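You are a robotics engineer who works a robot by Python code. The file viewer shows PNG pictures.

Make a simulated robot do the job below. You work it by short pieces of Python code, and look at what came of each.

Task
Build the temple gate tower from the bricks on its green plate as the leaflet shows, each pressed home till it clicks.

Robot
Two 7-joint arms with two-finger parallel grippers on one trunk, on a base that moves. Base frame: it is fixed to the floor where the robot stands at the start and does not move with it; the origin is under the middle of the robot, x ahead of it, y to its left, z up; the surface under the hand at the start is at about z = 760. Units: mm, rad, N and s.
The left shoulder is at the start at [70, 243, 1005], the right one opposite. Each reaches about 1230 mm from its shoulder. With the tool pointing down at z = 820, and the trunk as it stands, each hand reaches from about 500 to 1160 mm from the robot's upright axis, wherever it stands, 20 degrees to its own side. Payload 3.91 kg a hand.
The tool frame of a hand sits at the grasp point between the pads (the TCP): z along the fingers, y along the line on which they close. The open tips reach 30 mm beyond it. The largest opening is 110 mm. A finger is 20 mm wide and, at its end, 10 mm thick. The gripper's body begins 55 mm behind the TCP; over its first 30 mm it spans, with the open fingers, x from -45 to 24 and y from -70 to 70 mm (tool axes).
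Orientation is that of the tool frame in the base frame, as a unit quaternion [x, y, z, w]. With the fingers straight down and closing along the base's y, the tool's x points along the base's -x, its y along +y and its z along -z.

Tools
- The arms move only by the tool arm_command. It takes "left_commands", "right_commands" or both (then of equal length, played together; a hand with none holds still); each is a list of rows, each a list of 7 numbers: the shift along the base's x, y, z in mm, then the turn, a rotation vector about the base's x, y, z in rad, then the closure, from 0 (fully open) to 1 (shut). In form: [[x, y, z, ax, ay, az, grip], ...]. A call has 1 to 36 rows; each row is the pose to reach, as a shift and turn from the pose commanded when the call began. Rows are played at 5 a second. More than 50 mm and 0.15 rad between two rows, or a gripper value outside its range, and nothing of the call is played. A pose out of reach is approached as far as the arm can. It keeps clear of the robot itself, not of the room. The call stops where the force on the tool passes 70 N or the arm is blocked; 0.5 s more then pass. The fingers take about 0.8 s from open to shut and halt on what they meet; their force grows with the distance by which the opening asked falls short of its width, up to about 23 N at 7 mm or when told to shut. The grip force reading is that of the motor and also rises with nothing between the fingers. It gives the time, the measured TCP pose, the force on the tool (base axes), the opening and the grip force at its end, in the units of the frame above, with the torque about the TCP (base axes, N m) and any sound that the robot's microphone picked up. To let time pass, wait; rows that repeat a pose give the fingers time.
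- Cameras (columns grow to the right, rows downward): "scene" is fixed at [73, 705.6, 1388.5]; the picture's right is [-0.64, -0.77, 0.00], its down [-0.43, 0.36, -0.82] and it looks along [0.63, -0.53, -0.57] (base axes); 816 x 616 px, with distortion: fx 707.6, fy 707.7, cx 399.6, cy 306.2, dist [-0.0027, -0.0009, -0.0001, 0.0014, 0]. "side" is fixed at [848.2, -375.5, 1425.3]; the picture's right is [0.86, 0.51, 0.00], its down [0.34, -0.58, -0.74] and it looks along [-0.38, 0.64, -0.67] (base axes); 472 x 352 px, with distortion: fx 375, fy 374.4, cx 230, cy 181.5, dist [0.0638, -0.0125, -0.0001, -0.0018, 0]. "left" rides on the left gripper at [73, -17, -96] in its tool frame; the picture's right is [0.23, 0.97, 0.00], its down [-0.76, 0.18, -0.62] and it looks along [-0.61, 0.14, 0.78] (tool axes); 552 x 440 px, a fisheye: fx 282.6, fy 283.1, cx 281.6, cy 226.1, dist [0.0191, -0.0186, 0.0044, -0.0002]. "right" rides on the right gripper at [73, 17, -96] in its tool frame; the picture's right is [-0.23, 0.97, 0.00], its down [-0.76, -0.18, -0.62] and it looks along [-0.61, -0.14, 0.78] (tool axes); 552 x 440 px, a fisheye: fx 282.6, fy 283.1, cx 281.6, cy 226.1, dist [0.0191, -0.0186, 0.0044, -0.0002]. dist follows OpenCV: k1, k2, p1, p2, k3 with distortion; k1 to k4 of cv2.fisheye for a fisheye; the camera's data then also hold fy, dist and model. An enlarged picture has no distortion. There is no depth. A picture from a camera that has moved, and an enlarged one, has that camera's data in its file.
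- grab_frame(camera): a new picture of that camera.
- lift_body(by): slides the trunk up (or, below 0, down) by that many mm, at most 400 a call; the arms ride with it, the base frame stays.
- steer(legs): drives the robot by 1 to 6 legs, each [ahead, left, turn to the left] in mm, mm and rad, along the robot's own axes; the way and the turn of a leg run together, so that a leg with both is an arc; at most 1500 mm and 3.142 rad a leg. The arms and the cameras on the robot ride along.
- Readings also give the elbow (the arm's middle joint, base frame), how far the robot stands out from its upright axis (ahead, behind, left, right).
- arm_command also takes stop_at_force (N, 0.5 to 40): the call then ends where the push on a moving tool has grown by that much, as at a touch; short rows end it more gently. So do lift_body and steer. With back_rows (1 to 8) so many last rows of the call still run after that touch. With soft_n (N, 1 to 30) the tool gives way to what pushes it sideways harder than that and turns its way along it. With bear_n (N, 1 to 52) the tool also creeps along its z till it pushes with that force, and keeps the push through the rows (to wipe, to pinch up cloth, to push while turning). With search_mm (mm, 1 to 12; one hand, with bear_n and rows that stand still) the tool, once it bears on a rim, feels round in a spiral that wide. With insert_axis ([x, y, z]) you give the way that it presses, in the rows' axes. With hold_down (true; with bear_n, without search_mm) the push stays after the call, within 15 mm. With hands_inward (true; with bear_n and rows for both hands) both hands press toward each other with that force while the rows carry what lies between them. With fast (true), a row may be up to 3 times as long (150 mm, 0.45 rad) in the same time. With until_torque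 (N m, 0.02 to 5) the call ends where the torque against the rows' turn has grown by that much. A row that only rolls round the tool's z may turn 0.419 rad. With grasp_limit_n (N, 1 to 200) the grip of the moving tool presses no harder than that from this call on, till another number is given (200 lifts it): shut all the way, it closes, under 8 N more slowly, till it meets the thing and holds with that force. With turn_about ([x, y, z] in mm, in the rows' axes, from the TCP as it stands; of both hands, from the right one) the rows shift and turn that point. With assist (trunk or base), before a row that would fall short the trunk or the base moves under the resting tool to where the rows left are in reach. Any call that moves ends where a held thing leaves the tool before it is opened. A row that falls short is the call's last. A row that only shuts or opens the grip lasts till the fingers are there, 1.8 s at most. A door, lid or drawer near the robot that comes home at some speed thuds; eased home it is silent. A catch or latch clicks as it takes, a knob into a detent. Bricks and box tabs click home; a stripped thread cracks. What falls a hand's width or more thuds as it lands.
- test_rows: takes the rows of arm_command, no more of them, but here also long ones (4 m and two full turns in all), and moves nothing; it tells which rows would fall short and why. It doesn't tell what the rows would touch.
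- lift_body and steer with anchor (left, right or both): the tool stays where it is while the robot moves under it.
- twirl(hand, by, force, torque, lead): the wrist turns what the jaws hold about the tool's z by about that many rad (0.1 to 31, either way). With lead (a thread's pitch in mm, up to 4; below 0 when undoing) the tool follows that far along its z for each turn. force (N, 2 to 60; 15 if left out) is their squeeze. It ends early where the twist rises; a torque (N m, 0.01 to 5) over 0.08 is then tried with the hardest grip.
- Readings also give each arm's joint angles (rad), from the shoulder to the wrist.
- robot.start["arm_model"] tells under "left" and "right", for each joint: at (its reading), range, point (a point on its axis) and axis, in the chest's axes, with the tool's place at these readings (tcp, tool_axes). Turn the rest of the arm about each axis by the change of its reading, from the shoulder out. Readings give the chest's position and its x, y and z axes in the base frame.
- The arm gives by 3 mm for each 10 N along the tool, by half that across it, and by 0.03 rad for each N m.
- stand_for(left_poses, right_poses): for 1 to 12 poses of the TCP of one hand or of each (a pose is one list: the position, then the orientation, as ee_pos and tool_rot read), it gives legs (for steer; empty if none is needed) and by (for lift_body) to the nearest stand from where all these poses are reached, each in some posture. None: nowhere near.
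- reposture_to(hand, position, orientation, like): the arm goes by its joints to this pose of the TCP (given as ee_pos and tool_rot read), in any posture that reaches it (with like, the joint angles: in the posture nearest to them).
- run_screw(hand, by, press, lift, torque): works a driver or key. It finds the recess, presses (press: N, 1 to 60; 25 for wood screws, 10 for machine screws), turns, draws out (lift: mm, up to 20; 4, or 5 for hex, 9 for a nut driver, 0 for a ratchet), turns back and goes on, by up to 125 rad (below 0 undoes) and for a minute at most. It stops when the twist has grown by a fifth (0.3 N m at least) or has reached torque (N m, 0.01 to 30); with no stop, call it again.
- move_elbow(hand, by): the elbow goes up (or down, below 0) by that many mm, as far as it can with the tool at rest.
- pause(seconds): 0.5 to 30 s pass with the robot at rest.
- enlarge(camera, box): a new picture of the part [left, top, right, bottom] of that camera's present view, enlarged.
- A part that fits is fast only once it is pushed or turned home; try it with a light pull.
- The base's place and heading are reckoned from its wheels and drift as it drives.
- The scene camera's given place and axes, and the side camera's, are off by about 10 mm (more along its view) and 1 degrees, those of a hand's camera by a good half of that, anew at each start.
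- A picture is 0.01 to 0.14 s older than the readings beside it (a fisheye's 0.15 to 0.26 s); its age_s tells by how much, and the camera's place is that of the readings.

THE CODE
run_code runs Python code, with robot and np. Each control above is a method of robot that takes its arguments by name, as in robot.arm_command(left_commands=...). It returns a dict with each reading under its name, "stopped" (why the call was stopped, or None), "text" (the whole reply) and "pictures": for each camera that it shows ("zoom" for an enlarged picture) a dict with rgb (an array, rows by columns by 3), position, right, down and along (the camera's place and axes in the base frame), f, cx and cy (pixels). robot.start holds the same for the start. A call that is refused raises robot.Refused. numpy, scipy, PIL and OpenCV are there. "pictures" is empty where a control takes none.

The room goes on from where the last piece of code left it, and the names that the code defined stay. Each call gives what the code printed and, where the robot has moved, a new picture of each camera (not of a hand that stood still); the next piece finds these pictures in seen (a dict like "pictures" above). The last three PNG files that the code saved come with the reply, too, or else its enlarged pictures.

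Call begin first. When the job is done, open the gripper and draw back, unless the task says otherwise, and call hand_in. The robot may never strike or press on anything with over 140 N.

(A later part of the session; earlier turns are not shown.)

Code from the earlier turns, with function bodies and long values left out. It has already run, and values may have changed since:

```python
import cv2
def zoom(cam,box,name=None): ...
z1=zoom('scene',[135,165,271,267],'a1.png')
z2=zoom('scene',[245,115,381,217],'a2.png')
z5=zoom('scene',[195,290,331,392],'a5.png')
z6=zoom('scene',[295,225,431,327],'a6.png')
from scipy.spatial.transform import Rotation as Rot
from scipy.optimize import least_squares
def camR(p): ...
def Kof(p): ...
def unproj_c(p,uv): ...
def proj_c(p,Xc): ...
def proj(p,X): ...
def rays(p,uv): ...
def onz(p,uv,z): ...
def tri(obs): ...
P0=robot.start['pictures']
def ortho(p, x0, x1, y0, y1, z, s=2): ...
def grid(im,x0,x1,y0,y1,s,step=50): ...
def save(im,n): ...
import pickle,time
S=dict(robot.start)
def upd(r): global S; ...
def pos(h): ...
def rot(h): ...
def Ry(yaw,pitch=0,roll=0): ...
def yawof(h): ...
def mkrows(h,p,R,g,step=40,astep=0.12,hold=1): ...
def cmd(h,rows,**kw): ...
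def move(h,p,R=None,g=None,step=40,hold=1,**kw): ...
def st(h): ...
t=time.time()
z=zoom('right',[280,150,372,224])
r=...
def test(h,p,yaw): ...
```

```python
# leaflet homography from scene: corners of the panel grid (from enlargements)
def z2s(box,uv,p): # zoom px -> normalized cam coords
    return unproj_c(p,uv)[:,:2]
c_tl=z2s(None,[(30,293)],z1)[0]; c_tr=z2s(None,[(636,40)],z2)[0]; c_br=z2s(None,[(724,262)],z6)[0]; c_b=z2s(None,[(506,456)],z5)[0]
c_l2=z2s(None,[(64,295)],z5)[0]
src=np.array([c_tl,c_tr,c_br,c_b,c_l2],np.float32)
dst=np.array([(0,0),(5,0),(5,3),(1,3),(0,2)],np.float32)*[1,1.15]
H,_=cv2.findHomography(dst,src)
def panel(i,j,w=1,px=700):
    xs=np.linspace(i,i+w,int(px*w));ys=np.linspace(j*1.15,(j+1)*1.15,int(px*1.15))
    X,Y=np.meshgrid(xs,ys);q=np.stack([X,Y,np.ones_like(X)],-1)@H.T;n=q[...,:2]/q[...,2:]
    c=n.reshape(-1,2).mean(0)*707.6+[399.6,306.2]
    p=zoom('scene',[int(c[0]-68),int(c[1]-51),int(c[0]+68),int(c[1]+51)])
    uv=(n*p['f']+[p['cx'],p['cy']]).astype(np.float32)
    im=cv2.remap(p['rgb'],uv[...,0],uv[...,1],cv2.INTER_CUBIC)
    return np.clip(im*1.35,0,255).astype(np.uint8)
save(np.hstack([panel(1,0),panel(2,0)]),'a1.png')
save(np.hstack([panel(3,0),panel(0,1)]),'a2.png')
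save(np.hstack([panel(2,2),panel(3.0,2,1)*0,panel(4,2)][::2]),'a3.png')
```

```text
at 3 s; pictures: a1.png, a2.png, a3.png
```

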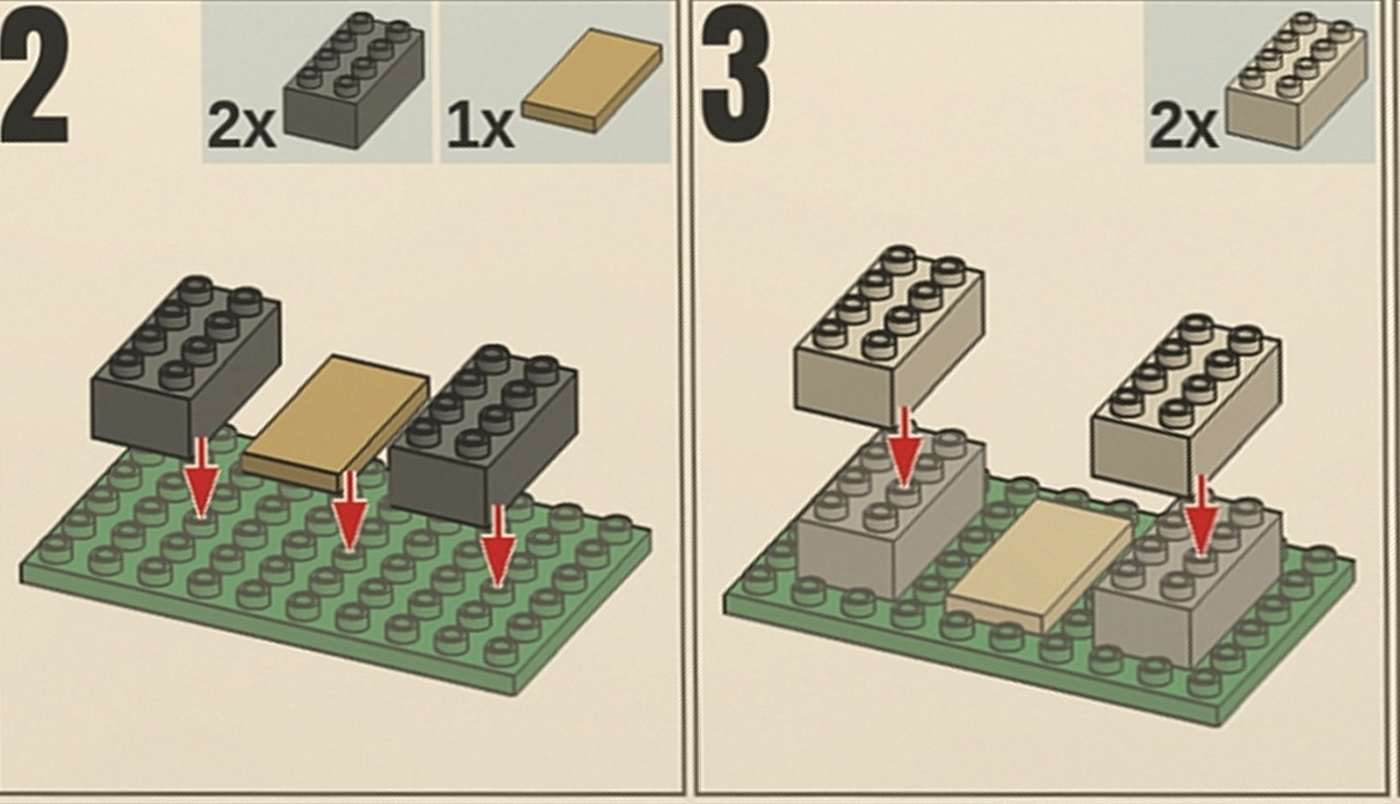

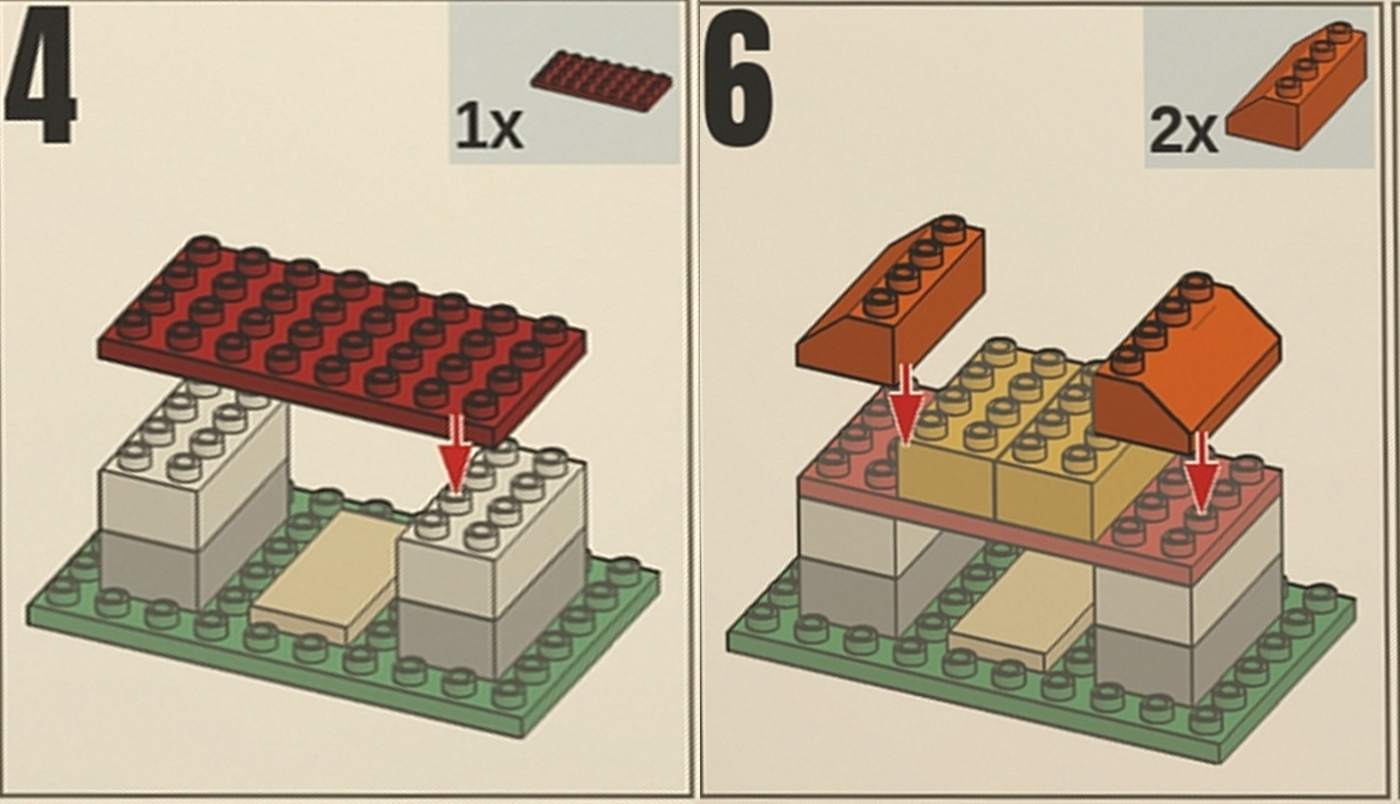

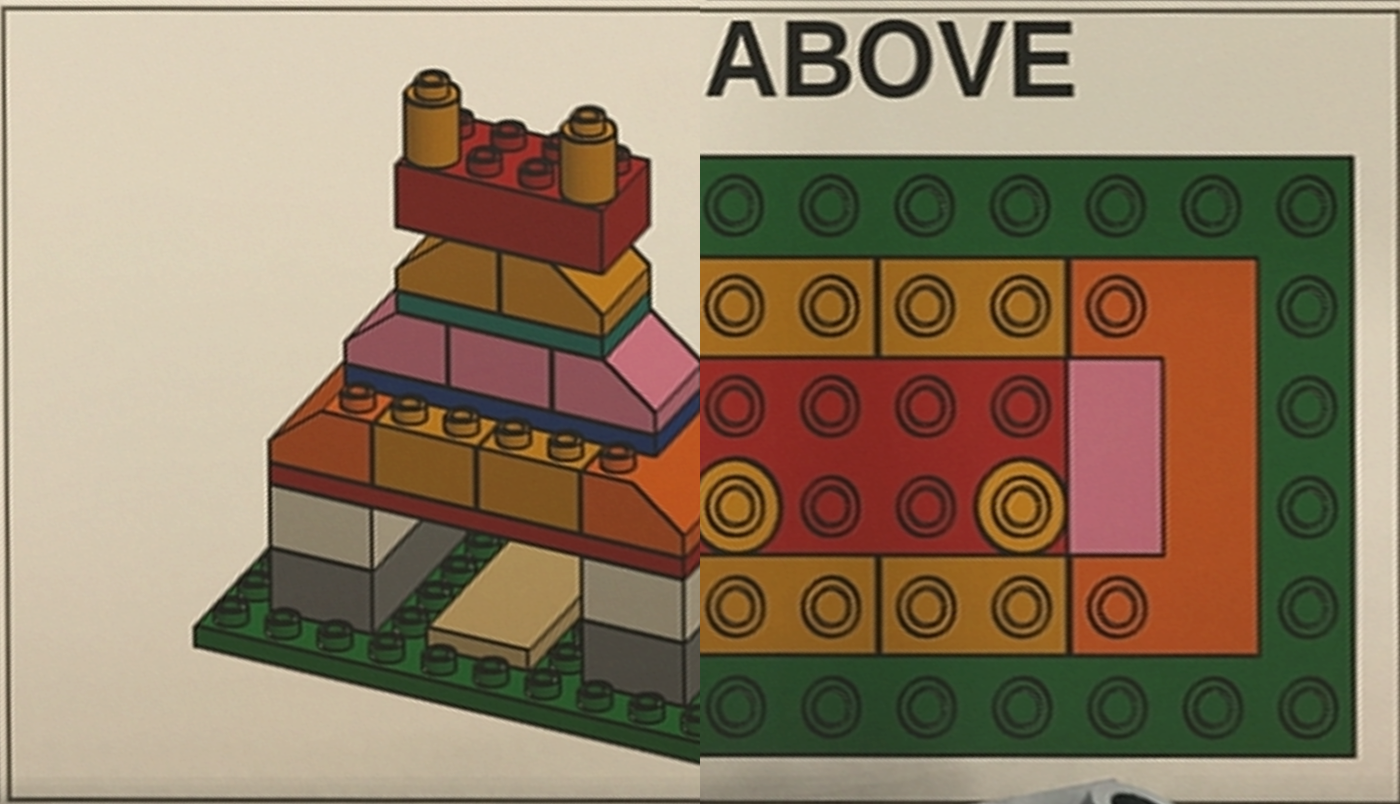

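```python
np.set_printoptions(precision=2,suppress=True,linewidth=150)
def settle(t=0.6): return upd(robot.pause(seconds=t))
def frame(h):
    p=dict(robot.grab_frame(camera=h)['pictures'][h]); p['cam']=h
    if h in('left','right'): p['tcp']=pos(h); p['q']=np.array(S[h+'_tool_rot']); p['w']=S[h+'_grip_width']; p['j']=S[h+'_joint angles']; p['chest']=(S['chest position'],S['chest axes'])
    return p
def zoom_on(f,X,margin=6,minw=92,maxw=260):
    uv=proj(f,X); Hh,W=f['rgb'].shape[:2]
    lo=np.maximum(uv.min(0)-margin,0); hi=np.minimum(uv.max(0)+margin,[W,Hh])
    c=(lo+hi)/2; s=np.clip(hi-lo,minw,maxw)
    lo=np.clip(c-s/2,0,np.array([W,Hh])-s); 
    p=dict(zoom(f['cam'],[int(lo[0]),int(lo[1]),int(lo[0]+s[0]),int(lo[1]+s[1])]))
    for k in('cam','tcp','q','w','j','chest'):
        if k in f: p[k]=f[k]
    return p
PLc=np.array([[745,-45,770],[738,52,770],[586,-56,770],[580,42,770]],float)
calR=[]
for p,R in [((690,0,900),Ry(0)),((720,10,850),Ry(0)),((665,10,845),Ry(3)),((680,20,870),Ry(45)),((680,-20,870),Ry(-45)),((665,-30,870),Ry(-90)),((640,-10,880),Ry(-150)),((665,-20,880),Ry(-60,15,0)),((670,0,880),Ry(0,-20,0))]:
    move('right',p,R); settle()
    f=frame('right'); z=zoom_on(f,PLc); calR.append((f,z)); st('right'); print('   cam in tool',rot('right').inv().apply(f['position']-pos('right')))
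save(np.vstack([np.hstack([cv2.resize(calR[i*3+j][1]['rgb'],(400,400)) for j in range(3)]) for i in range(3)]),'a1.png')
```

```text
right pos [688.6   0.7 900.5] rv [-0.11  0.    0.11] F [0.5, -0.5, 0.9] T [0.0, -0.02, -0.02] w 110.2 0.0
   cam in tool [ 71.27  17.45 -98.23]
right pos [720.5  10.4 849.4] rv [ 0.11 -0.23 -0.46] F [0.6, -0.7, -0.5] T [0.01, 0.01, 0.0] w 110.2 0.1
   cam in tool [ 73.15  16.71 -96.86]
right pos [665.2   9.5 845.3] rv [0.34 0.23 2.86] F [0.1, 0.3, -0.2] T [-0.01, 0.04, 0.02] w 110.2 0.1
   cam in tool [ 72.07  16.49 -96.72]
right pos [678.9  20.6 869.3] rv [-0.47 -0.12 45.28] F [0.8, 0.3, -0.3] T [-0.03, -0.03, -0.01] w 110.2 0.1
   cam in tool [ 72.3   16.1  -98.05]
right pos [680.2 -21.1 872.3] rv [  0.24   0.   -44.92] F [-0.2, 0.3, 0.1] T [0.0, -0.01, -0.02] w 110.2 0.1
   cam in tool [ 72.95  17.42 -94.52]
right pos [665.3 -27.8 869.3] rv [  0.13   0.   -90.16] F [-0.2, -0.2, 0.0] T [0.02, 0.03, 0.06] w 110.2 0.1
   cam in tool [ 71.69  17.23 -96.27]
right pos [639.6 -10.4 878.2] rv [  -0.78   -0.16 -149.98] F [0.2, 0.3, -0.6] T [0.0, 0.04, 0.0] w 110.2 0.1
   cam in tool [ 73.1   17.22 -98.16]
right pos [665.4 -20.7 881.6] rv [  8.19  14.09 -59.84] F [0.2, -1.2, 0.3] T [-0.01, 0.0, -0.01] w 110.2 0.0
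   cam in tool [ 71.92  18.27 -96.65]
right pos [670.7  -0.5 878.9] rv [ -0.12 -20.04   0.23] F [0.0, 0.3, 0.3] T [0.03, 0.0, 0.01] w 110.2 0.1
   cam in tool [ 71.77  17.58 -98.39]
at 26 s; pictures: scene, right, side, a1.png
```

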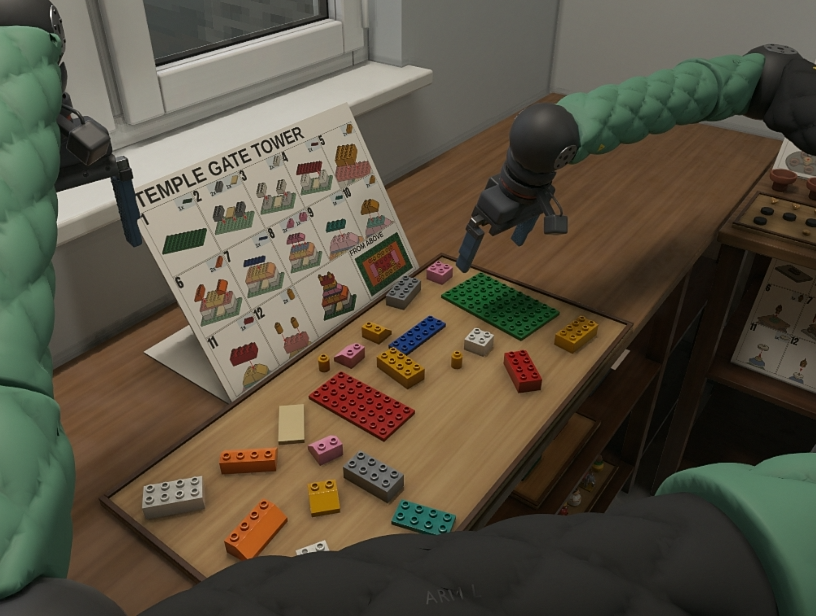

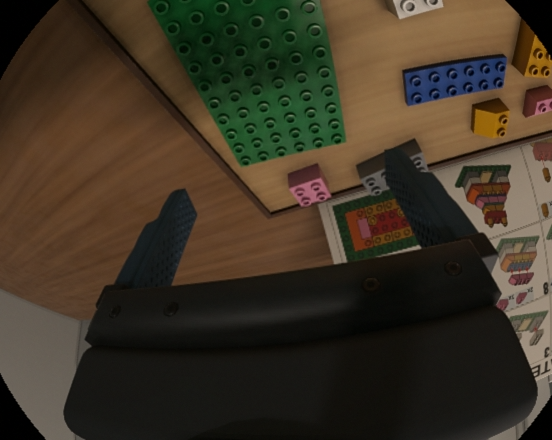

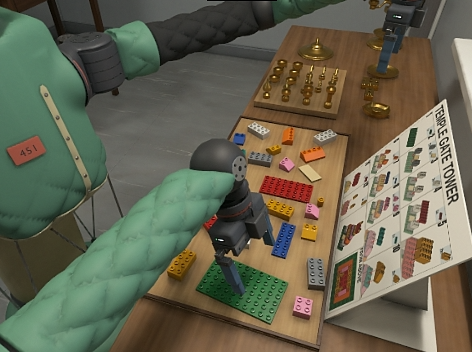

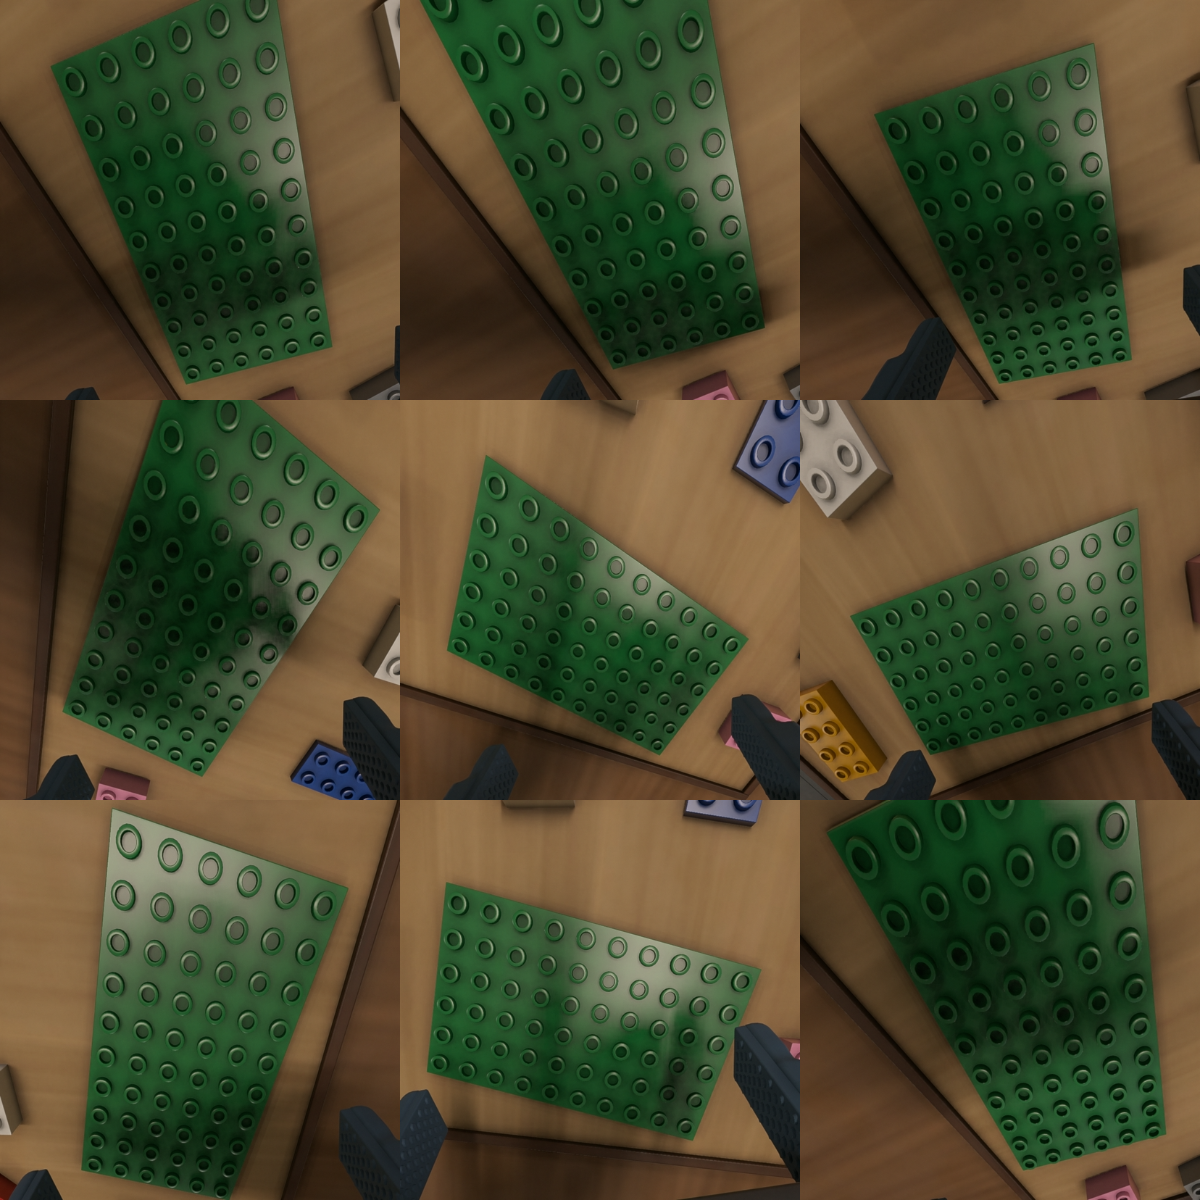

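```python
from scipy.ndimage import map_coordinates, gaussian_filter
DIM=dict(pitch=16.0,gap=0.2,H=19.2,Hp=6.4,sr=4.8,si=3.0,sh=3.6,lip=3.4)
def T_(R,t): M=np.eye(4);M[:3,:3]=R.as_matrix() if hasattr(R,'as_matrix') else R;M[:3,3]=t;return M
def Txy(x,y,z,yaw): return T_(Rot.from_euler('z',yaw,degrees=True),[x,y,z])
def ap(T,P): return np.asarray(P,float)@T[:3,:3].T+T[:3,3]
def inv(T): return np.linalg.inv(T)
def dT(v): return T_(Rot.from_rotvec(np.array(v[3:6])),v[:3])
def desc(T):
    e=Rot.from_matrix(T[:3,:3]).as_euler('ZYX',degrees=True); return np.r_[T[:3,3],e]
class Brick:
    # kind: brick, plate, tile, slope (studs on the -x column, slope falls toward +x), round
    def __init__(s,kind,nx,ny,D=None):
        D=D or DIM; s.kind=kind;s.nx=nx;s.ny=ny;p=D['pitch']
        h=D['Hp'] if kind in('plate','tile') else D['H']; s.h=h;a=nx*p/2-D['gap']/2;b=ny*p/2-D['gap']/2;s.a=a;s.b=b
        s.studs=[((i-(nx-1)/2)*p,(j-(ny-1)/2)*p) for i in range(nx) for j in range(ny) if kind!='tile' and (kind!='slope' or i==0)]
        s.cyl=[(x,y,D['sr'],h,h+D['sh']) for x,y in s.studs]
        P=[];Tn=[];L=[]
        def seg(p0,p1,lab):
            p0=np.array(p0,float);p1=np.array(p1,float);l=np.linalg.norm(p1-p0);n=max(2,int(l/1.0))
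            for t in (np.arange(n)+.5)/n:
                if l>5 and min(t,1-t)*l<0.8: continue
                P.append(p0+(p1-p0)*t);Tn.append((p1-p0)/l);L.append(lab)
        def circ(x,y,z,r,n,lab):
            for t in np.arange(n)*2*np.pi/n: P.append([x+r*np.cos(t),y+r*np.sin(t),z]);Tn.append([-np.sin(t),np.cos(t),0]);L.append(lab)
        s.planes=None
        if kind=='round':
            s.cyl.append((0,0,a,0,h)); circ(0,0,h,a,48,0); circ(0,0,0,a,48,1)
            s.V=np.array([[x,y,z] for x in(-a,a) for y in(-a,a) for z in(0,h+4)])
        else:
            prof=[(-a,0),(a,0),(a,h),(-a,h)] if kind!='slope' else [(-a,0),(a,0),(a,D['lip']),(D.get('sx',0),h),(-a,h)]
            pl=[([0,1,0],b),([0,-1,0],b)]
            for i,(x,z) in enumerate(prof):
                x2,z2=prof[(i+1)%len(prof)]
                seg((x,-b,z),(x,b,z),1 if z==0 else 0)
                for y in(-b,b): seg((x,y,z),(x2,y,z2),1 if z==0 and z2==0 else 0)
                n=np.array([z2-z,0,-(x2-x)]);n=n/np.linalg.norm(n);pl.append((n,n@[x,0,z]))
            s.planes=(np.array([q[0] for q in pl],float),np.array([q[1] for q in pl]))
            s.V=np.array([[x,y,z] for x,z in prof for y in(-b,b)]+[[x,y,h+D['sh']] for x,y in s.studs])
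        for x,y in s.studs:
            circ(x,y,h+D['sh'],D['sr'],16,2);circ(x,y,h+D['sh'],D['si'],12,3);circ(x,y,h,D['sr'],16,4)
        s.P=np.array(P,float);s.T=np.array(Tn,float);s.L=np.array(L)
    def edges(s,c):
        if s.kind!='round': return s.P,s.T,s.L
        d=np.hypot(c[0],c[1]);al=np.arctan2(c[1],c[0]);be=np.arccos(min(1,s.a/d));P=[]
        for sg in(-1,1):
            for z in np.arange(1,s.h-.5,0.7): P.append([s.a*np.cos(al+sg*be),s.a*np.sin(al+sg*be),z])
        return np.vstack([s.P,P]),np.vstack([s.T,[[0,0,1]]*len(P)]),np.r_[s.L,[0]*len(P)]
    def blocks(s,c,P,eps=0.05):
        d=P-c; out=np.zeros(len(P),bool); ln=np.linalg.norm(d,axis=1); tm=1-0.3/ln
        if s.planes is not None: out|=poly_block(s.planes,c,d,tm,eps)
        for x,y,r,z0,z1 in s.cyl:
            r=r-eps;o=c[:2]-[x,y];A=(d[:,:2]**2).sum(1)+1e-12;B=d[:,:2]@o;C=o@o-r*r;disc=B*B-A*C;ok=disc>0
            if not ok.any(): continue
            q=np.sqrt(np.maximum(disc,0));t0=(-B-q)/A;t1=(-B+q)/A
            dz=np.where(abs(d[:,2])<1e-9,1e-9,d[:,2]);u0=(z0-c[2])/dz;u1=(z1-eps-c[2])/dz
            out|=ok&(np.maximum(np.maximum(t0,np.minimum(u0,u1)),0)<np.minimum(np.minimum(t1,np.maximum(u0,u1)),tm))
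        return out
def poly_block(planes,c,d,tm,eps):
    N,o=planes;den=d@N.T;num=(o-eps)-N@c;den=np.where(abs(den)<1e-9,1e-9,den);t=num/den
    t0=np.where(den<0,t,-np.inf).max(1);t1=np.where(den>0,t,np.inf).min(1)
    return np.maximum(t0,0)<np.minimum(t1,tm)
class Box:
    def __init__(s,lo,hi): s.planes=(np.vstack([np.eye(3),-np.eye(3)]),np.r_[hi,-np.array(lo,float)])
    def blocks(s,c,P,eps=0): d=P-c; return poly_block(s.planes,c,d,np.ones(len(P)),0)
def vis_edges(p,m,Tc,occ=(),labs=None):
    # Tc: model->camera ; occ: list of (solid, T solid->camera)
    c=inv(Tc)[:3,3];P,Tn,L=m.edges(c)
    k=np.ones(len(P),bool) if labs is None else np.isin(L,labs)
    P,Tn,L=P[k],Tn[k],L[k]
    Xc=ap(Tc,P);uv=proj_c(p,Xc);Hh,W=p['rgb'].shape[:2]
    k=(Xc[:,2]>5)&(uv[:,0]>3)&(uv[:,0]<W-4)&(uv[:,1]>3)&(uv[:,1]<Hh-4)
    P,Tn,L,Xc=P[k],Tn[k],L[k],Xc[k]
    k=~m.blocks(c,P)
    for o,To in occ:
        Ti=inv(To);k&=~o.blocks(Ti[:3,3],ap(Ti,Xc))
    return P[k],Tn[k],L[k]
def prep(p):
    if 'lg' not in p: p['lg']=gaussian_filter(np.sqrt(p['rgb'].astype(np.float32)+4)*16,(0.9,0.9,0))
    return p['lg']
def search(p,Tc,P,Tn,wmm,thr=1.5):
    im=prep(p);Xc=ap(Tc,P);uv=proj_c(p,Xc);t=proj_c(p,ap(Tc,P+Tn*.1))-uv;t/=np.linalg.norm(t,axis=1,keepdims=True)+1e-12;n=np.c_[-t[:,1],t[:,0]]
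    sc=p['f']/np.linalg.norm(Xc,axis=1).mean(); w=max(2.0,wmm*sc)
    s=np.arange(-np.ceil(w)-1,np.ceil(w)+1.01,.5)
    g=0
    for dt in(-1.2,0,1.2):
        q=uv[:,None,:]+n[:,None,:]*s[None,:,None]+t[:,None,:]*dt
        g=g+np.stack([map_coordinates(im[...,c],[q[...,1],q[...,0]],order=1,mode='nearest') for c in range(3)],-1)/3
    g=np.linalg.norm(g[:,2:]-g[:,:-2],axis=2);s=s[1:-1]
    pk=np.zeros_like(g,bool);pk[:,1:-1]=(g[:,1:-1]>=g[:,2:])&(g[:,1:-1]>g[:,:-2])
    scv=np.where(pk,g*np.exp(-.5*(s/(w*.7))**2),0);i=np.clip(scv.argmax(1),1,len(s)-2);a=np.arange(len(P))
    y0,y1,y2=g[a,i-1],g[a,i],g[a,i+1];off=s[i]+.5*np.clip((y0-y2)/(2*(y0-2*y1+y2)-1e-9),-1,1)
    ok=(scv.max(1)>0)&(y1>thr)
    wt=np.sqrt(np.clip(y1/8,0.1,1))
    return ok,uv+n*off[:,None],n,wt,sc
WL=np.array([1,.5,.5,.5,.3])
def fit(items,x0,ws=(3,2,1.2,.7,.5,.4),prior=None,labs=None,verbose=False):
    # items: list of (pic, model, fn(x)->T model->camera, fn(x)->occluders)
    x=np.array(x0,float)
    for w in ws:
        D=[]
        for p,m,fT,fo in items:
            Tc=fT(x);P,Tn,L=vis_edges(p,m,Tc,fo(x) if fo else (),labs if (labs is not None or w<1.5) else (0,1,2))
            if len(P)<3: continue
            ok,uv,n,wt,sc=search(p,Tc,P,Tn,w)
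            D.append((p,fT,P[ok],uv[ok],n[ok],wt[ok]*WL[L[ok]]/sc,L[ok],sc))
        def res(x):
            r=[((proj_c(p,ap(fT(x),P))-uv)*n).sum(1)*wt for p,fT,P,uv,n,wt,L,sc in D]
            r=np.concatenate(r); c=max(.08,w*.25); r=np.sign(r)*c*np.sqrt(np.log1p((r/c)**2))
            return np.r_[r,prior(x)] if prior else r
        o=least_squares(res,x,x_scale='jac',max_nfev=15);x=o.x
    e=np.concatenate([((proj_c(p,ap(fT(x),P))-uv)*n).sum(1)/sc for p,fT,P,uv,n,wt,L,sc in D]);LL=np.concatenate([d[6] for d in D])
    info=dict(n=len(e),med=[round(float(np.median(abs(e[LL==l]))),3) if (LL==l).any() else None for l in range(5)])
    return x,info
def overlay(p,mts,occ=(),up=1,gain=1.3):
    im=cv2.resize(np.clip(p['rgb']*float(gain),0,255).astype(np.uint8),None,fx=up,fy=up,interpolation=cv2.INTER_CUBIC)
    for i,(m,Tc) in enumerate(mts):
        P,Tn,L=vis_edges(p,m,Tc,list(occ)+[q for j,q in enumerate(mts) if j!=i],(0,1,2,3))
        for u,l in zip((proj_c(p,ap(Tc,P))+.5)*up-.5,L): cv2.circle(im,(int(u[0]*16),int(u[1]*16)),12,(0,255,255) if l<2 else (255,0,255),-1,cv2.LINE_AA,4)
    return im
def Tcam(p): # reported camera -> base
    U,_,V=np.linalg.svd(camR(p)); return T_(U@V,p['position'])
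GREEN=Brick('plate',10,6)
# start from hand-picked corners in view 2
z=calR[2][1]; s_=z['rgb'].shape[0]/400
uv=np.array([(875-800,114),(1094-800,43),(1132-800,360),(998-800,384)],float)*s_
obj=np.array([(-79.9,-47.9,6.4),(-79.9,47.9,6.4),(79.9,47.9,6.4),(79.9,-47.9,6.4)])
ok,rv,tv=cv2.solvePnP(obj,uv,Kof(z),None,flags=cv2.SOLVEPNP_IPPE)
Tc=T_(Rot.from_rotvec(rv.ravel()),tv.ravel()); TG0=Tcam(z)@Tc; print(desc(TG0))
TcR=[];ims=[]
for f,z in calR:
    T0=inv(Tcam(z))@TG0
    x,info=fit([(z,GREEN,lambda x:T0@dT(x),None)],np.zeros(6),ws=(7,5,3,2),labs=(0,1))
    x,info=fit([(z,GREEN,lambda x:T0@dT(x),None)],x,ws=(1.4,1,.7,.5,.4))
    TcR.append(T0@dT(x)); print(desc(Tcam(z)@TcR[-1]),info); ims.append(overlay(z,[(GREEN,TcR[-1])]))
save(np.vstack([np.hstack(ims[i*3:i*3+3]) for i in range(3)]),'a1.png')
```

```text
[631.32   2.34 773.58  77.29   2.64 144.9 ]
[632.71   9.18 776.73  75.58   6.46 140.03] {'n': 206, 'med': [0.43, 0.404, None, None, None]}
[ 646.24 -146.34  608.62   14.36   70.06   61.9 ] {'n': 267, 'med': [0.899, 0.562, 0.761, None, None]}
[631.55   0.47 771.19  79.37  -0.71 149.79] {'n': 221, 'med': [0.316, 0.322, None, None, None]}
[631.03   4.82 779.93  78.25  -2.04 141.  ] {'n': 244, 'med': [0.355, 0.311, None, None, None]}
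[631.26   2.29 774.9   74.88   2.06 143.95] {'n': 231, 'med': [0.408, 0.458, None, None, None]}
[631.1    3.5  776.51  77.32   1.04 146.72] {'n': 232, 'med': [0.431, 0.353, None, None, None]}
[630.42   2.54 772.25  76.14   2.25 146.96] {'n': 270, 'med': [0.351, 0.36, 0.458, None, None]}
[631.43   6.55 781.19  76.01   7.32 143.03] {'n': 234, 'med': [0.286, 0.35, None, None, None]}
[ 559.55   99.06  960.47   76.45    2.93 -141.23] {'n': 16, 'med': [None, 0.024, None, None, None]}
at 26 s; pictures: a1.png
```

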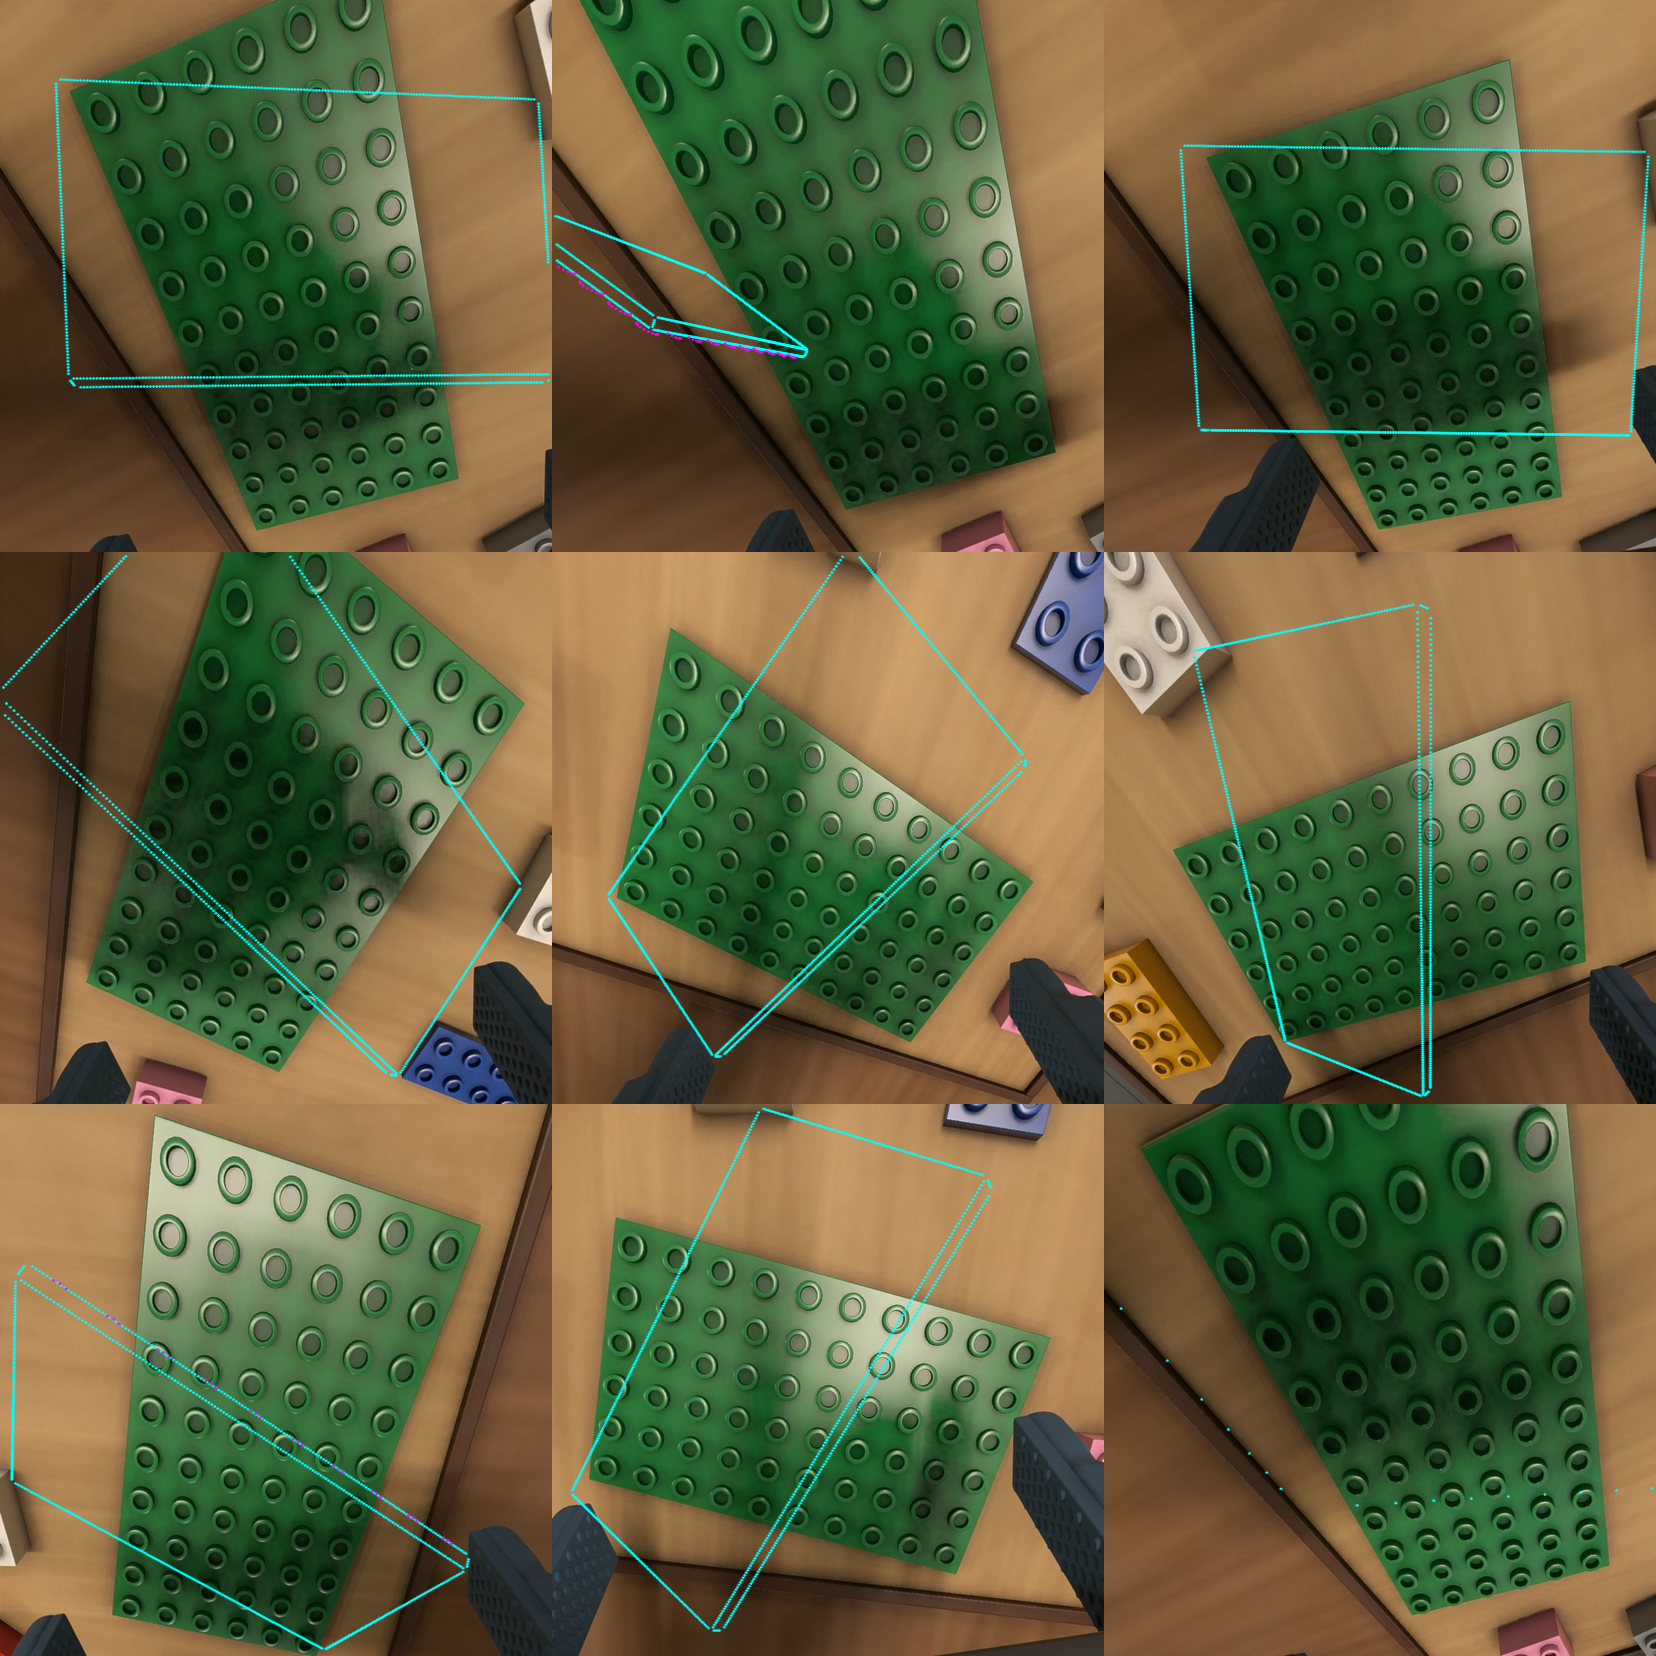

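```python
z=calR[2][1]
C=onz(z,uv,770);print(C, np.linalg.norm(C-np.roll(C,1,0),axis=1))
d=C[3]+C[2]-C[0]-C[1]
TG0=Txy(*C.mean(0)[:2],770-6.4,np.degrees(np.arctan2(d[1],d[0])))
T0=inv(Tcam(z))@TG0
o=least_squares(lambda x:(proj_c(z,ap(T0@dT(x),obj))-uv).ravel(),np.zeros(6));print(o.fun)
TG0=TG0@dT(o.x);print(desc(TG0))
TcR=[];ims=[]
for f,z in calR:
    T0=inv(Tcam(z))@TG0
    x,info=fit([(z,GREEN,lambda x:T0@dT(x),None)],np.zeros(6),ws=(7,5,3,2),labs=(0,),prior=lambda x:x*[.1,.1,.1,20,20,20])
    x,info=fit([(z,GREEN,lambda x:T0@dT(x),None)],x,ws=(1.4,1,.7,.5,.4))
    TcR.append(T0@dT(x)); print(desc(Tcam(z)@TcR[-1]),info); ims.append(overlay(z,[(GREEN,TcR[-1])]))
save(np.vstack([np.hstack(ims[i*3:i*3+3]) for i in range(3)]),'a1.png')
```

```text
[[582.31 -52.33 770.  ]
 [576.87  40.29 770.  ]
 [733.14  49.49 770.  ]
 [737.81 -44.49 770.  ]] [155.7   92.78 156.54  94.09]
[-0.09 -0.3  -0.11  0.14 -0.29  0.18  0.65  0.05]
[658.99  -2.42 758.99   3.26  -0.61   0.49]
[658.91  -3.16 760.83   3.22  -0.06   0.9 ] {'n': 2588, 'med': [0.075, None, 0.337, 0.127, 0.184]}
[657.12  -2.32 760.52   3.17   0.05   1.13] {'n': 2227, 'med': [0.067, None, 0.3, 0.145, 0.15]}
[658.89  -2.44 759.77   3.38  -0.09   1.24] {'n': 2614, 'med': [0.093, None, 0.274, 0.137, 0.142]}
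[656.53  -0.51 760.33   3.15   0.44   0.22] {'n': 2554, 'med': [0.12, None, 0.277, 0.13, 0.19]}
[658.32  -4.78 758.41   3.04  -0.33   0.66] {'n': 2800, 'med': [0.084, 0.358, 0.389, 0.188, 0.22]}
[657.58  -6.51 759.7    3.12  -0.33   0.61] {'n': 2812, 'med': [0.102, 0.214, 0.323, 0.205, 0.179]}
[654.46  -6.12 759.59   3.19  -0.08  -0.41] {'n': 2651, 'med': [0.104, None, 0.311, 0.189, 0.133]}
[658.69  -3.38 759.12   3.13  -0.48   0.46] {'n': 2664, 'med': [0.056, None, 0.352, 0.173, 0.163]}
[661.82  -1.29 762.39   3.36  -0.4    0.79] {'n': 2427, 'med': [0.236, 0.078, 0.278, 0.133, 0.081]}
at 26 s; pictures: a1.png
```

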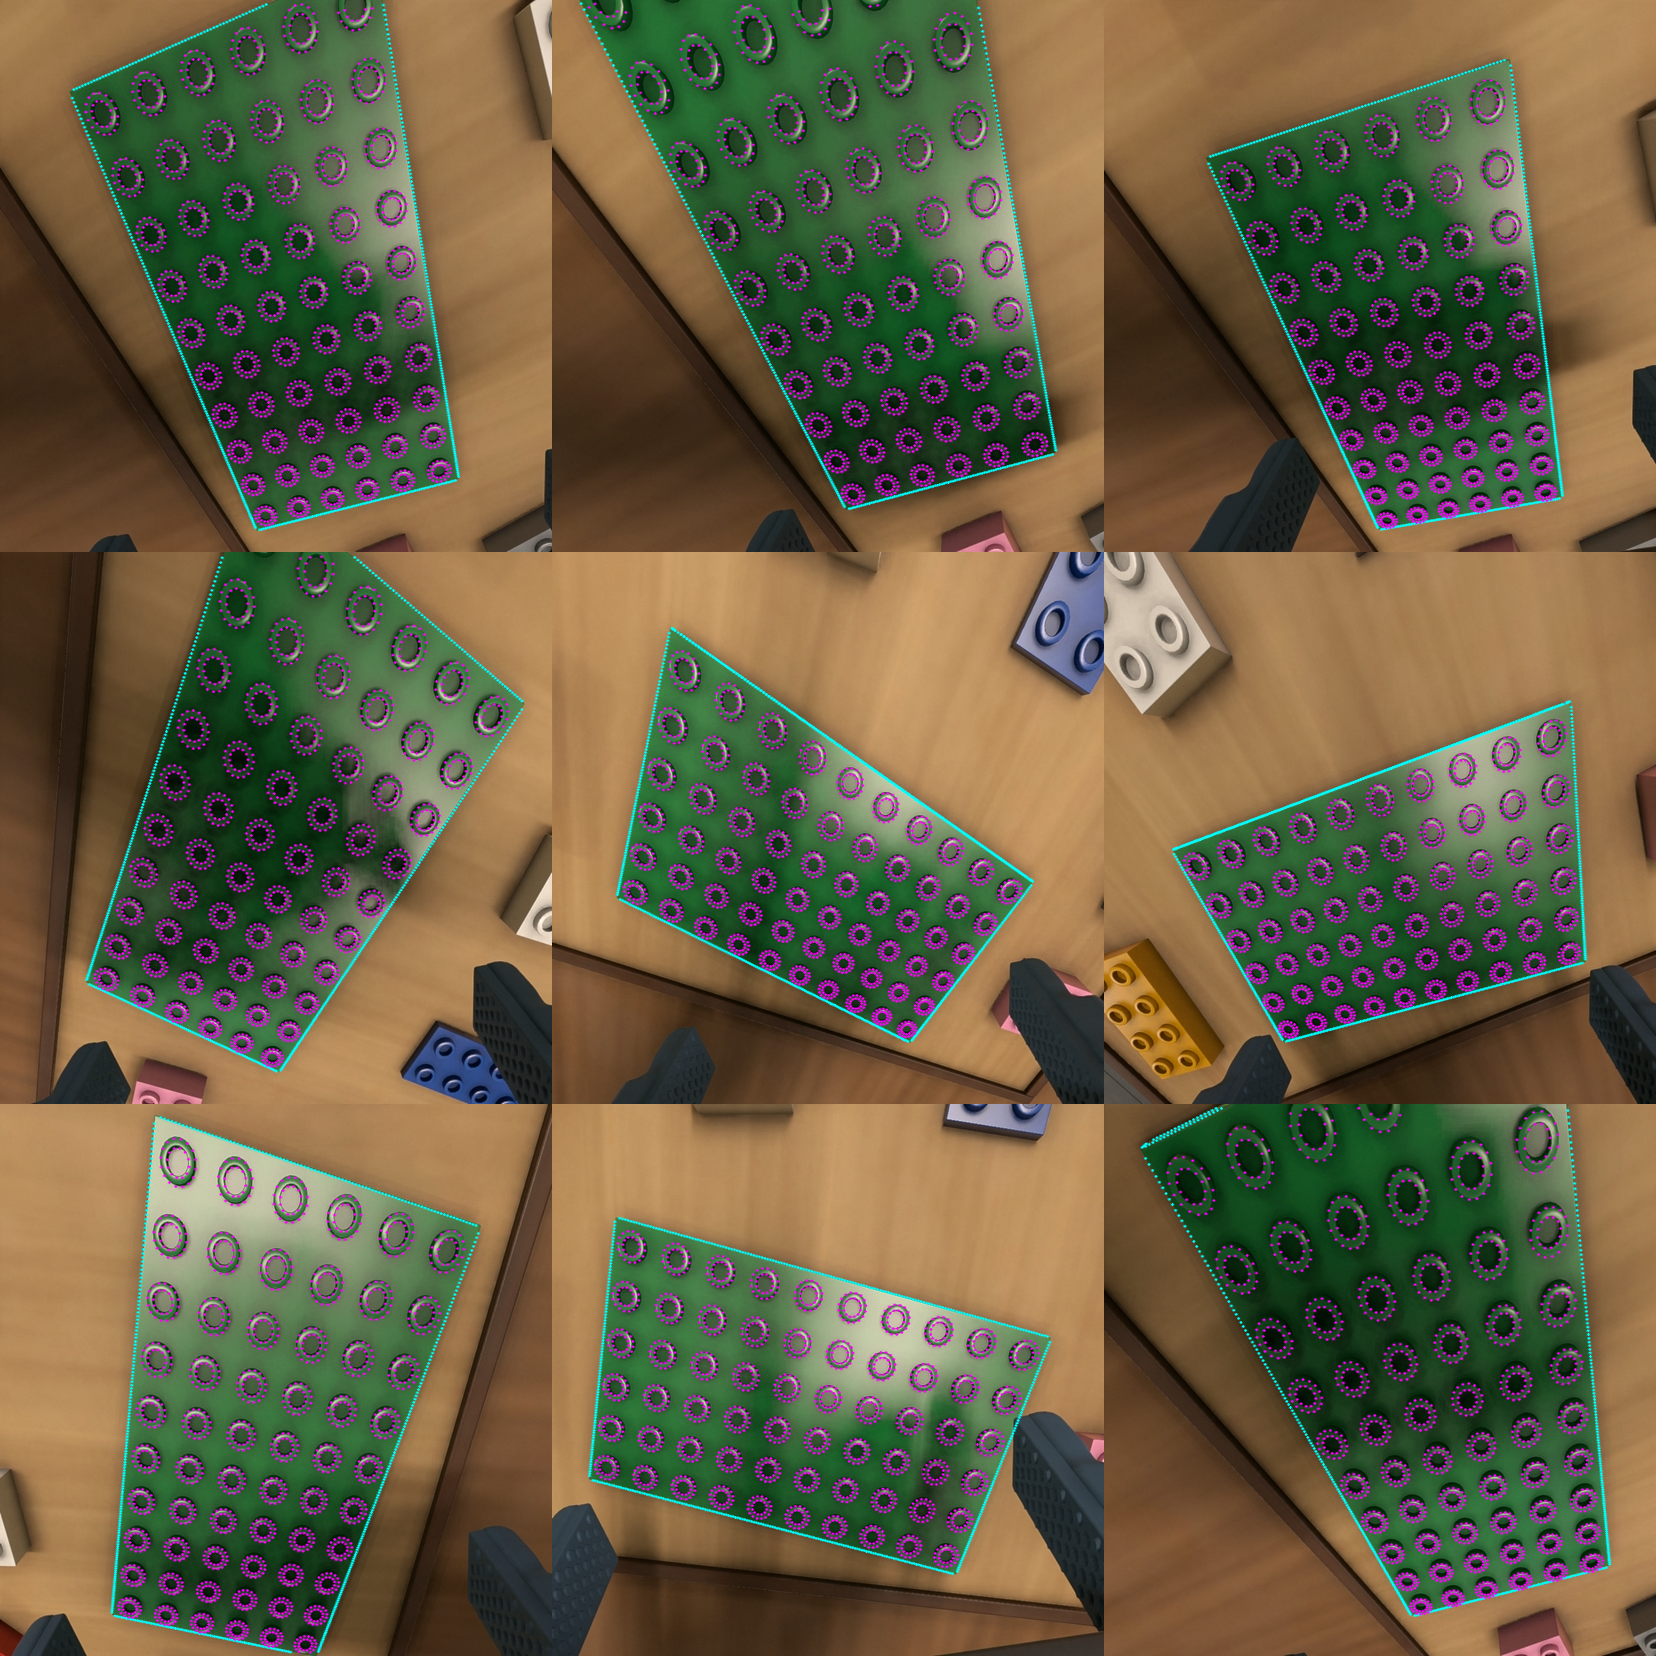

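```python
def Ttool(p): return T_(Rot.from_quat(p['q']),p['tcp'])
def nomX(h):
    s=1 if h=='right' else -1
    Rm=np.array([[-0.23*s,0.97,0],[-0.76,-0.18*s,-0.62],[-0.61,-0.14*s,0.78]]).T;U,_,V=np.linalg.svd(Rm)
    return T_(U@V,[73,17*s,-96])
def handeye(pics,Tcs,mode,h,scale=False):
    def A(p): return Tcam(p) if mode=='cam' else Ttool(p)@nomX(h)
    def errs(x):
        out=[]
        for p,Tc in zip(pics,Tcs):
            Tc=Tc.copy(); Tc[:3,3]*=1+x[12]
            E=inv(TG0@dT(x[6:12]))@A(p)@dT(x[:6])@Tc
            out.append(np.r_[E[:3,3],Rot.from_matrix(E[:3,:3]).as_rotvec()*150])
        return np.array(out)
    o=least_squares(lambda x:np.r_[errs(x).ravel(),x[12]*(1 if scale else 1e5)],np.zeros(13))
    print(mode,'X',o.x[:3],np.degrees(o.x[3:6]),'plate',desc(TG0@dT(o.x[6:12])),'scale',round(o.x[12],4),'rms',errs(o.x).std(0))
    return o.x,errs(o.x)
pics=[z for f,z in calR]
for mode in('cam','tool'):
    for s in(False,True): x,e=handeye(pics,TcR,mode,'right',s)
    print(e)
print(np.array([desc(inv(Ttool(p))@Tcam(p)) for p in pics]))
```

```text
cam X [-0.25  3.05 -8.22] [-0.12 -0.39 -0.36] plate [655.93  -3.78 768.49   3.23   0.01   0.33] scale -0.0 rms [0.71 0.55 0.75 0.7  0.42 0.24]
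cam X [-0.36  2.44 -6.02] [-0.12 -0.39 -0.37] plate [656.02  -3.67 769.93   3.24   0.02   0.33] scale -0.017 rms [0.53 0.55 0.81 0.7  0.42 0.24]
[[ 0.23 -1.24  1.38  0.07 -0.1   0.07]
 [-0.95  0.26  0.24  0.67  0.19 -0.06]
 [ 0.   -0.1  -0.55  0.96 -0.24  0.51]
 [-0.21  0.26  0.29 -1.36  0.16 -0.1 ]
 [-0.66 -0.26 -1.55 -0.08  0.17 -0.39]
 [ 0.16 -0.12 -0.27  0.84  0.52 -0.18]
 [ 0.16  0.47 -0.33 -0.66  0.39 -0.02]
 [ 0.95 -0.12 -0.18 -0.25 -0.08  0.23]
 [ 0.31  0.84  0.96 -0.19 -1.01 -0.04]]
tool X [-0.21  4.38 -9.16] [-0.06 -0.31 -0.61] plate [655.46  -3.75 768.95   3.35   0.01   0.33] scale -0.0 rms [0.49 0.53 0.73 0.81 0.47 0.24]
tool X [-0.31  3.79 -7.05] [-0.06 -0.31 -0.62] plate [655.55  -3.65 770.33   3.36   0.01   0.33] scale -0.0163 rms [0.48 0.52 0.65 0.81 0.46 0.24]
[[-0.28 -1.06  0.21  0.41 -0.23  0.43]
 [ 0.53  0.37  0.53  0.63 -0.06  0.26]
 [ 0.3  -0.21  0.04  0.65 -0.55 -0.16]
 [-0.64  0.35 -0.71 -1.68  0.26 -0.01]
 [-0.04 -0.42  0.93  0.27  0.12 -0.18]
 [ 0.82  0.93  0.45  1.02  0.22 -0.42]
 [-0.7  -0.02 -1.16 -0.9   0.94 -0.11]
 [-0.05 -0.01  0.35  0.05  0.04  0.15]
 [ 0.06  0.07 -0.64 -0.45 -0.74  0.02]]
[[ 71.27  17.45 -98.23 103.27  -0.13 -38.51]
 [ 73.15  16.71 -96.86 103.25  -0.01 -38.44]
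 [ 72.07  16.49 -96.72 102.88   0.09 -38.39]
 [ 72.3   16.1  -98.05 103.17   0.1  -38.62]
 [ 72.95  17.42 -94.52 103.21  -0.08 -38.64]
 [ 71.69  17.23 -96.27 103.04  -0.09 -38.63]
 [ 73.1   17.22 -98.16 103.1   -0.04 -38.31]
 [ 71.92  18.27 -96.65 103.1    0.04 -38.65]
 [ 71.77  17.58 -98.39 103.18   0.07 -38.61]]
at 26 s; pictures: none, as the robot has not moved
```

```python
def test(h,p,R):
    if np.isscalar(R): R=Ry(R)
    d=np.array(p)-pos(h); rv=(R*rot(h).inv()).as_rotvec()
    r=robot.test_rows(**{h+'_commands':[[*map(float,d),*map(float,rv),0]]}); print(p,r['text'][:260]); return 'every row' in r['text']
move('right',[660,-120,930],Ry(0)); settle(); f=frame('right'); calR.append((f,zoom_on(f,PLc)))
move('right',[660,-200,900],Ry(50)); settle(); f=frame('right'); calR.append((f,zoom_on(f,PLc)))
for y in(70,80,90): test('right',[650,-200,840],Ry(y,-45))
```

```text
[650, -200, 840] right hand would fall short: row 1 (row 1: joint 7 at its end (1 is at the shoulder); short by 37.0 mm and 0.506 rad; another posture of the arm reaches the last pose; with assist the robot looks for a place from which the rows are in reach)
[650, -200, 840] right hand would fall short: row 1 (row 1: joint 7 at its end (1 is at the shoulder); short by 44.0 mm and 0.681 rad; another posture of the arm reaches the last pose; with assist the robot looks for a place from which the rows are in reach)
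[650, -200, 840] right hand would fall short: row 1 (row 1: joint 7 at its end (1 is at the shoulder); short by 48.0 mm and 0.803 rad; another posture of the arm reaches the last pose; with assist the robot looks for a place from which the rows are in reach)
at 31 s; pictures: scene, right, side, 092_zoom.png, 096_zoom.png
```

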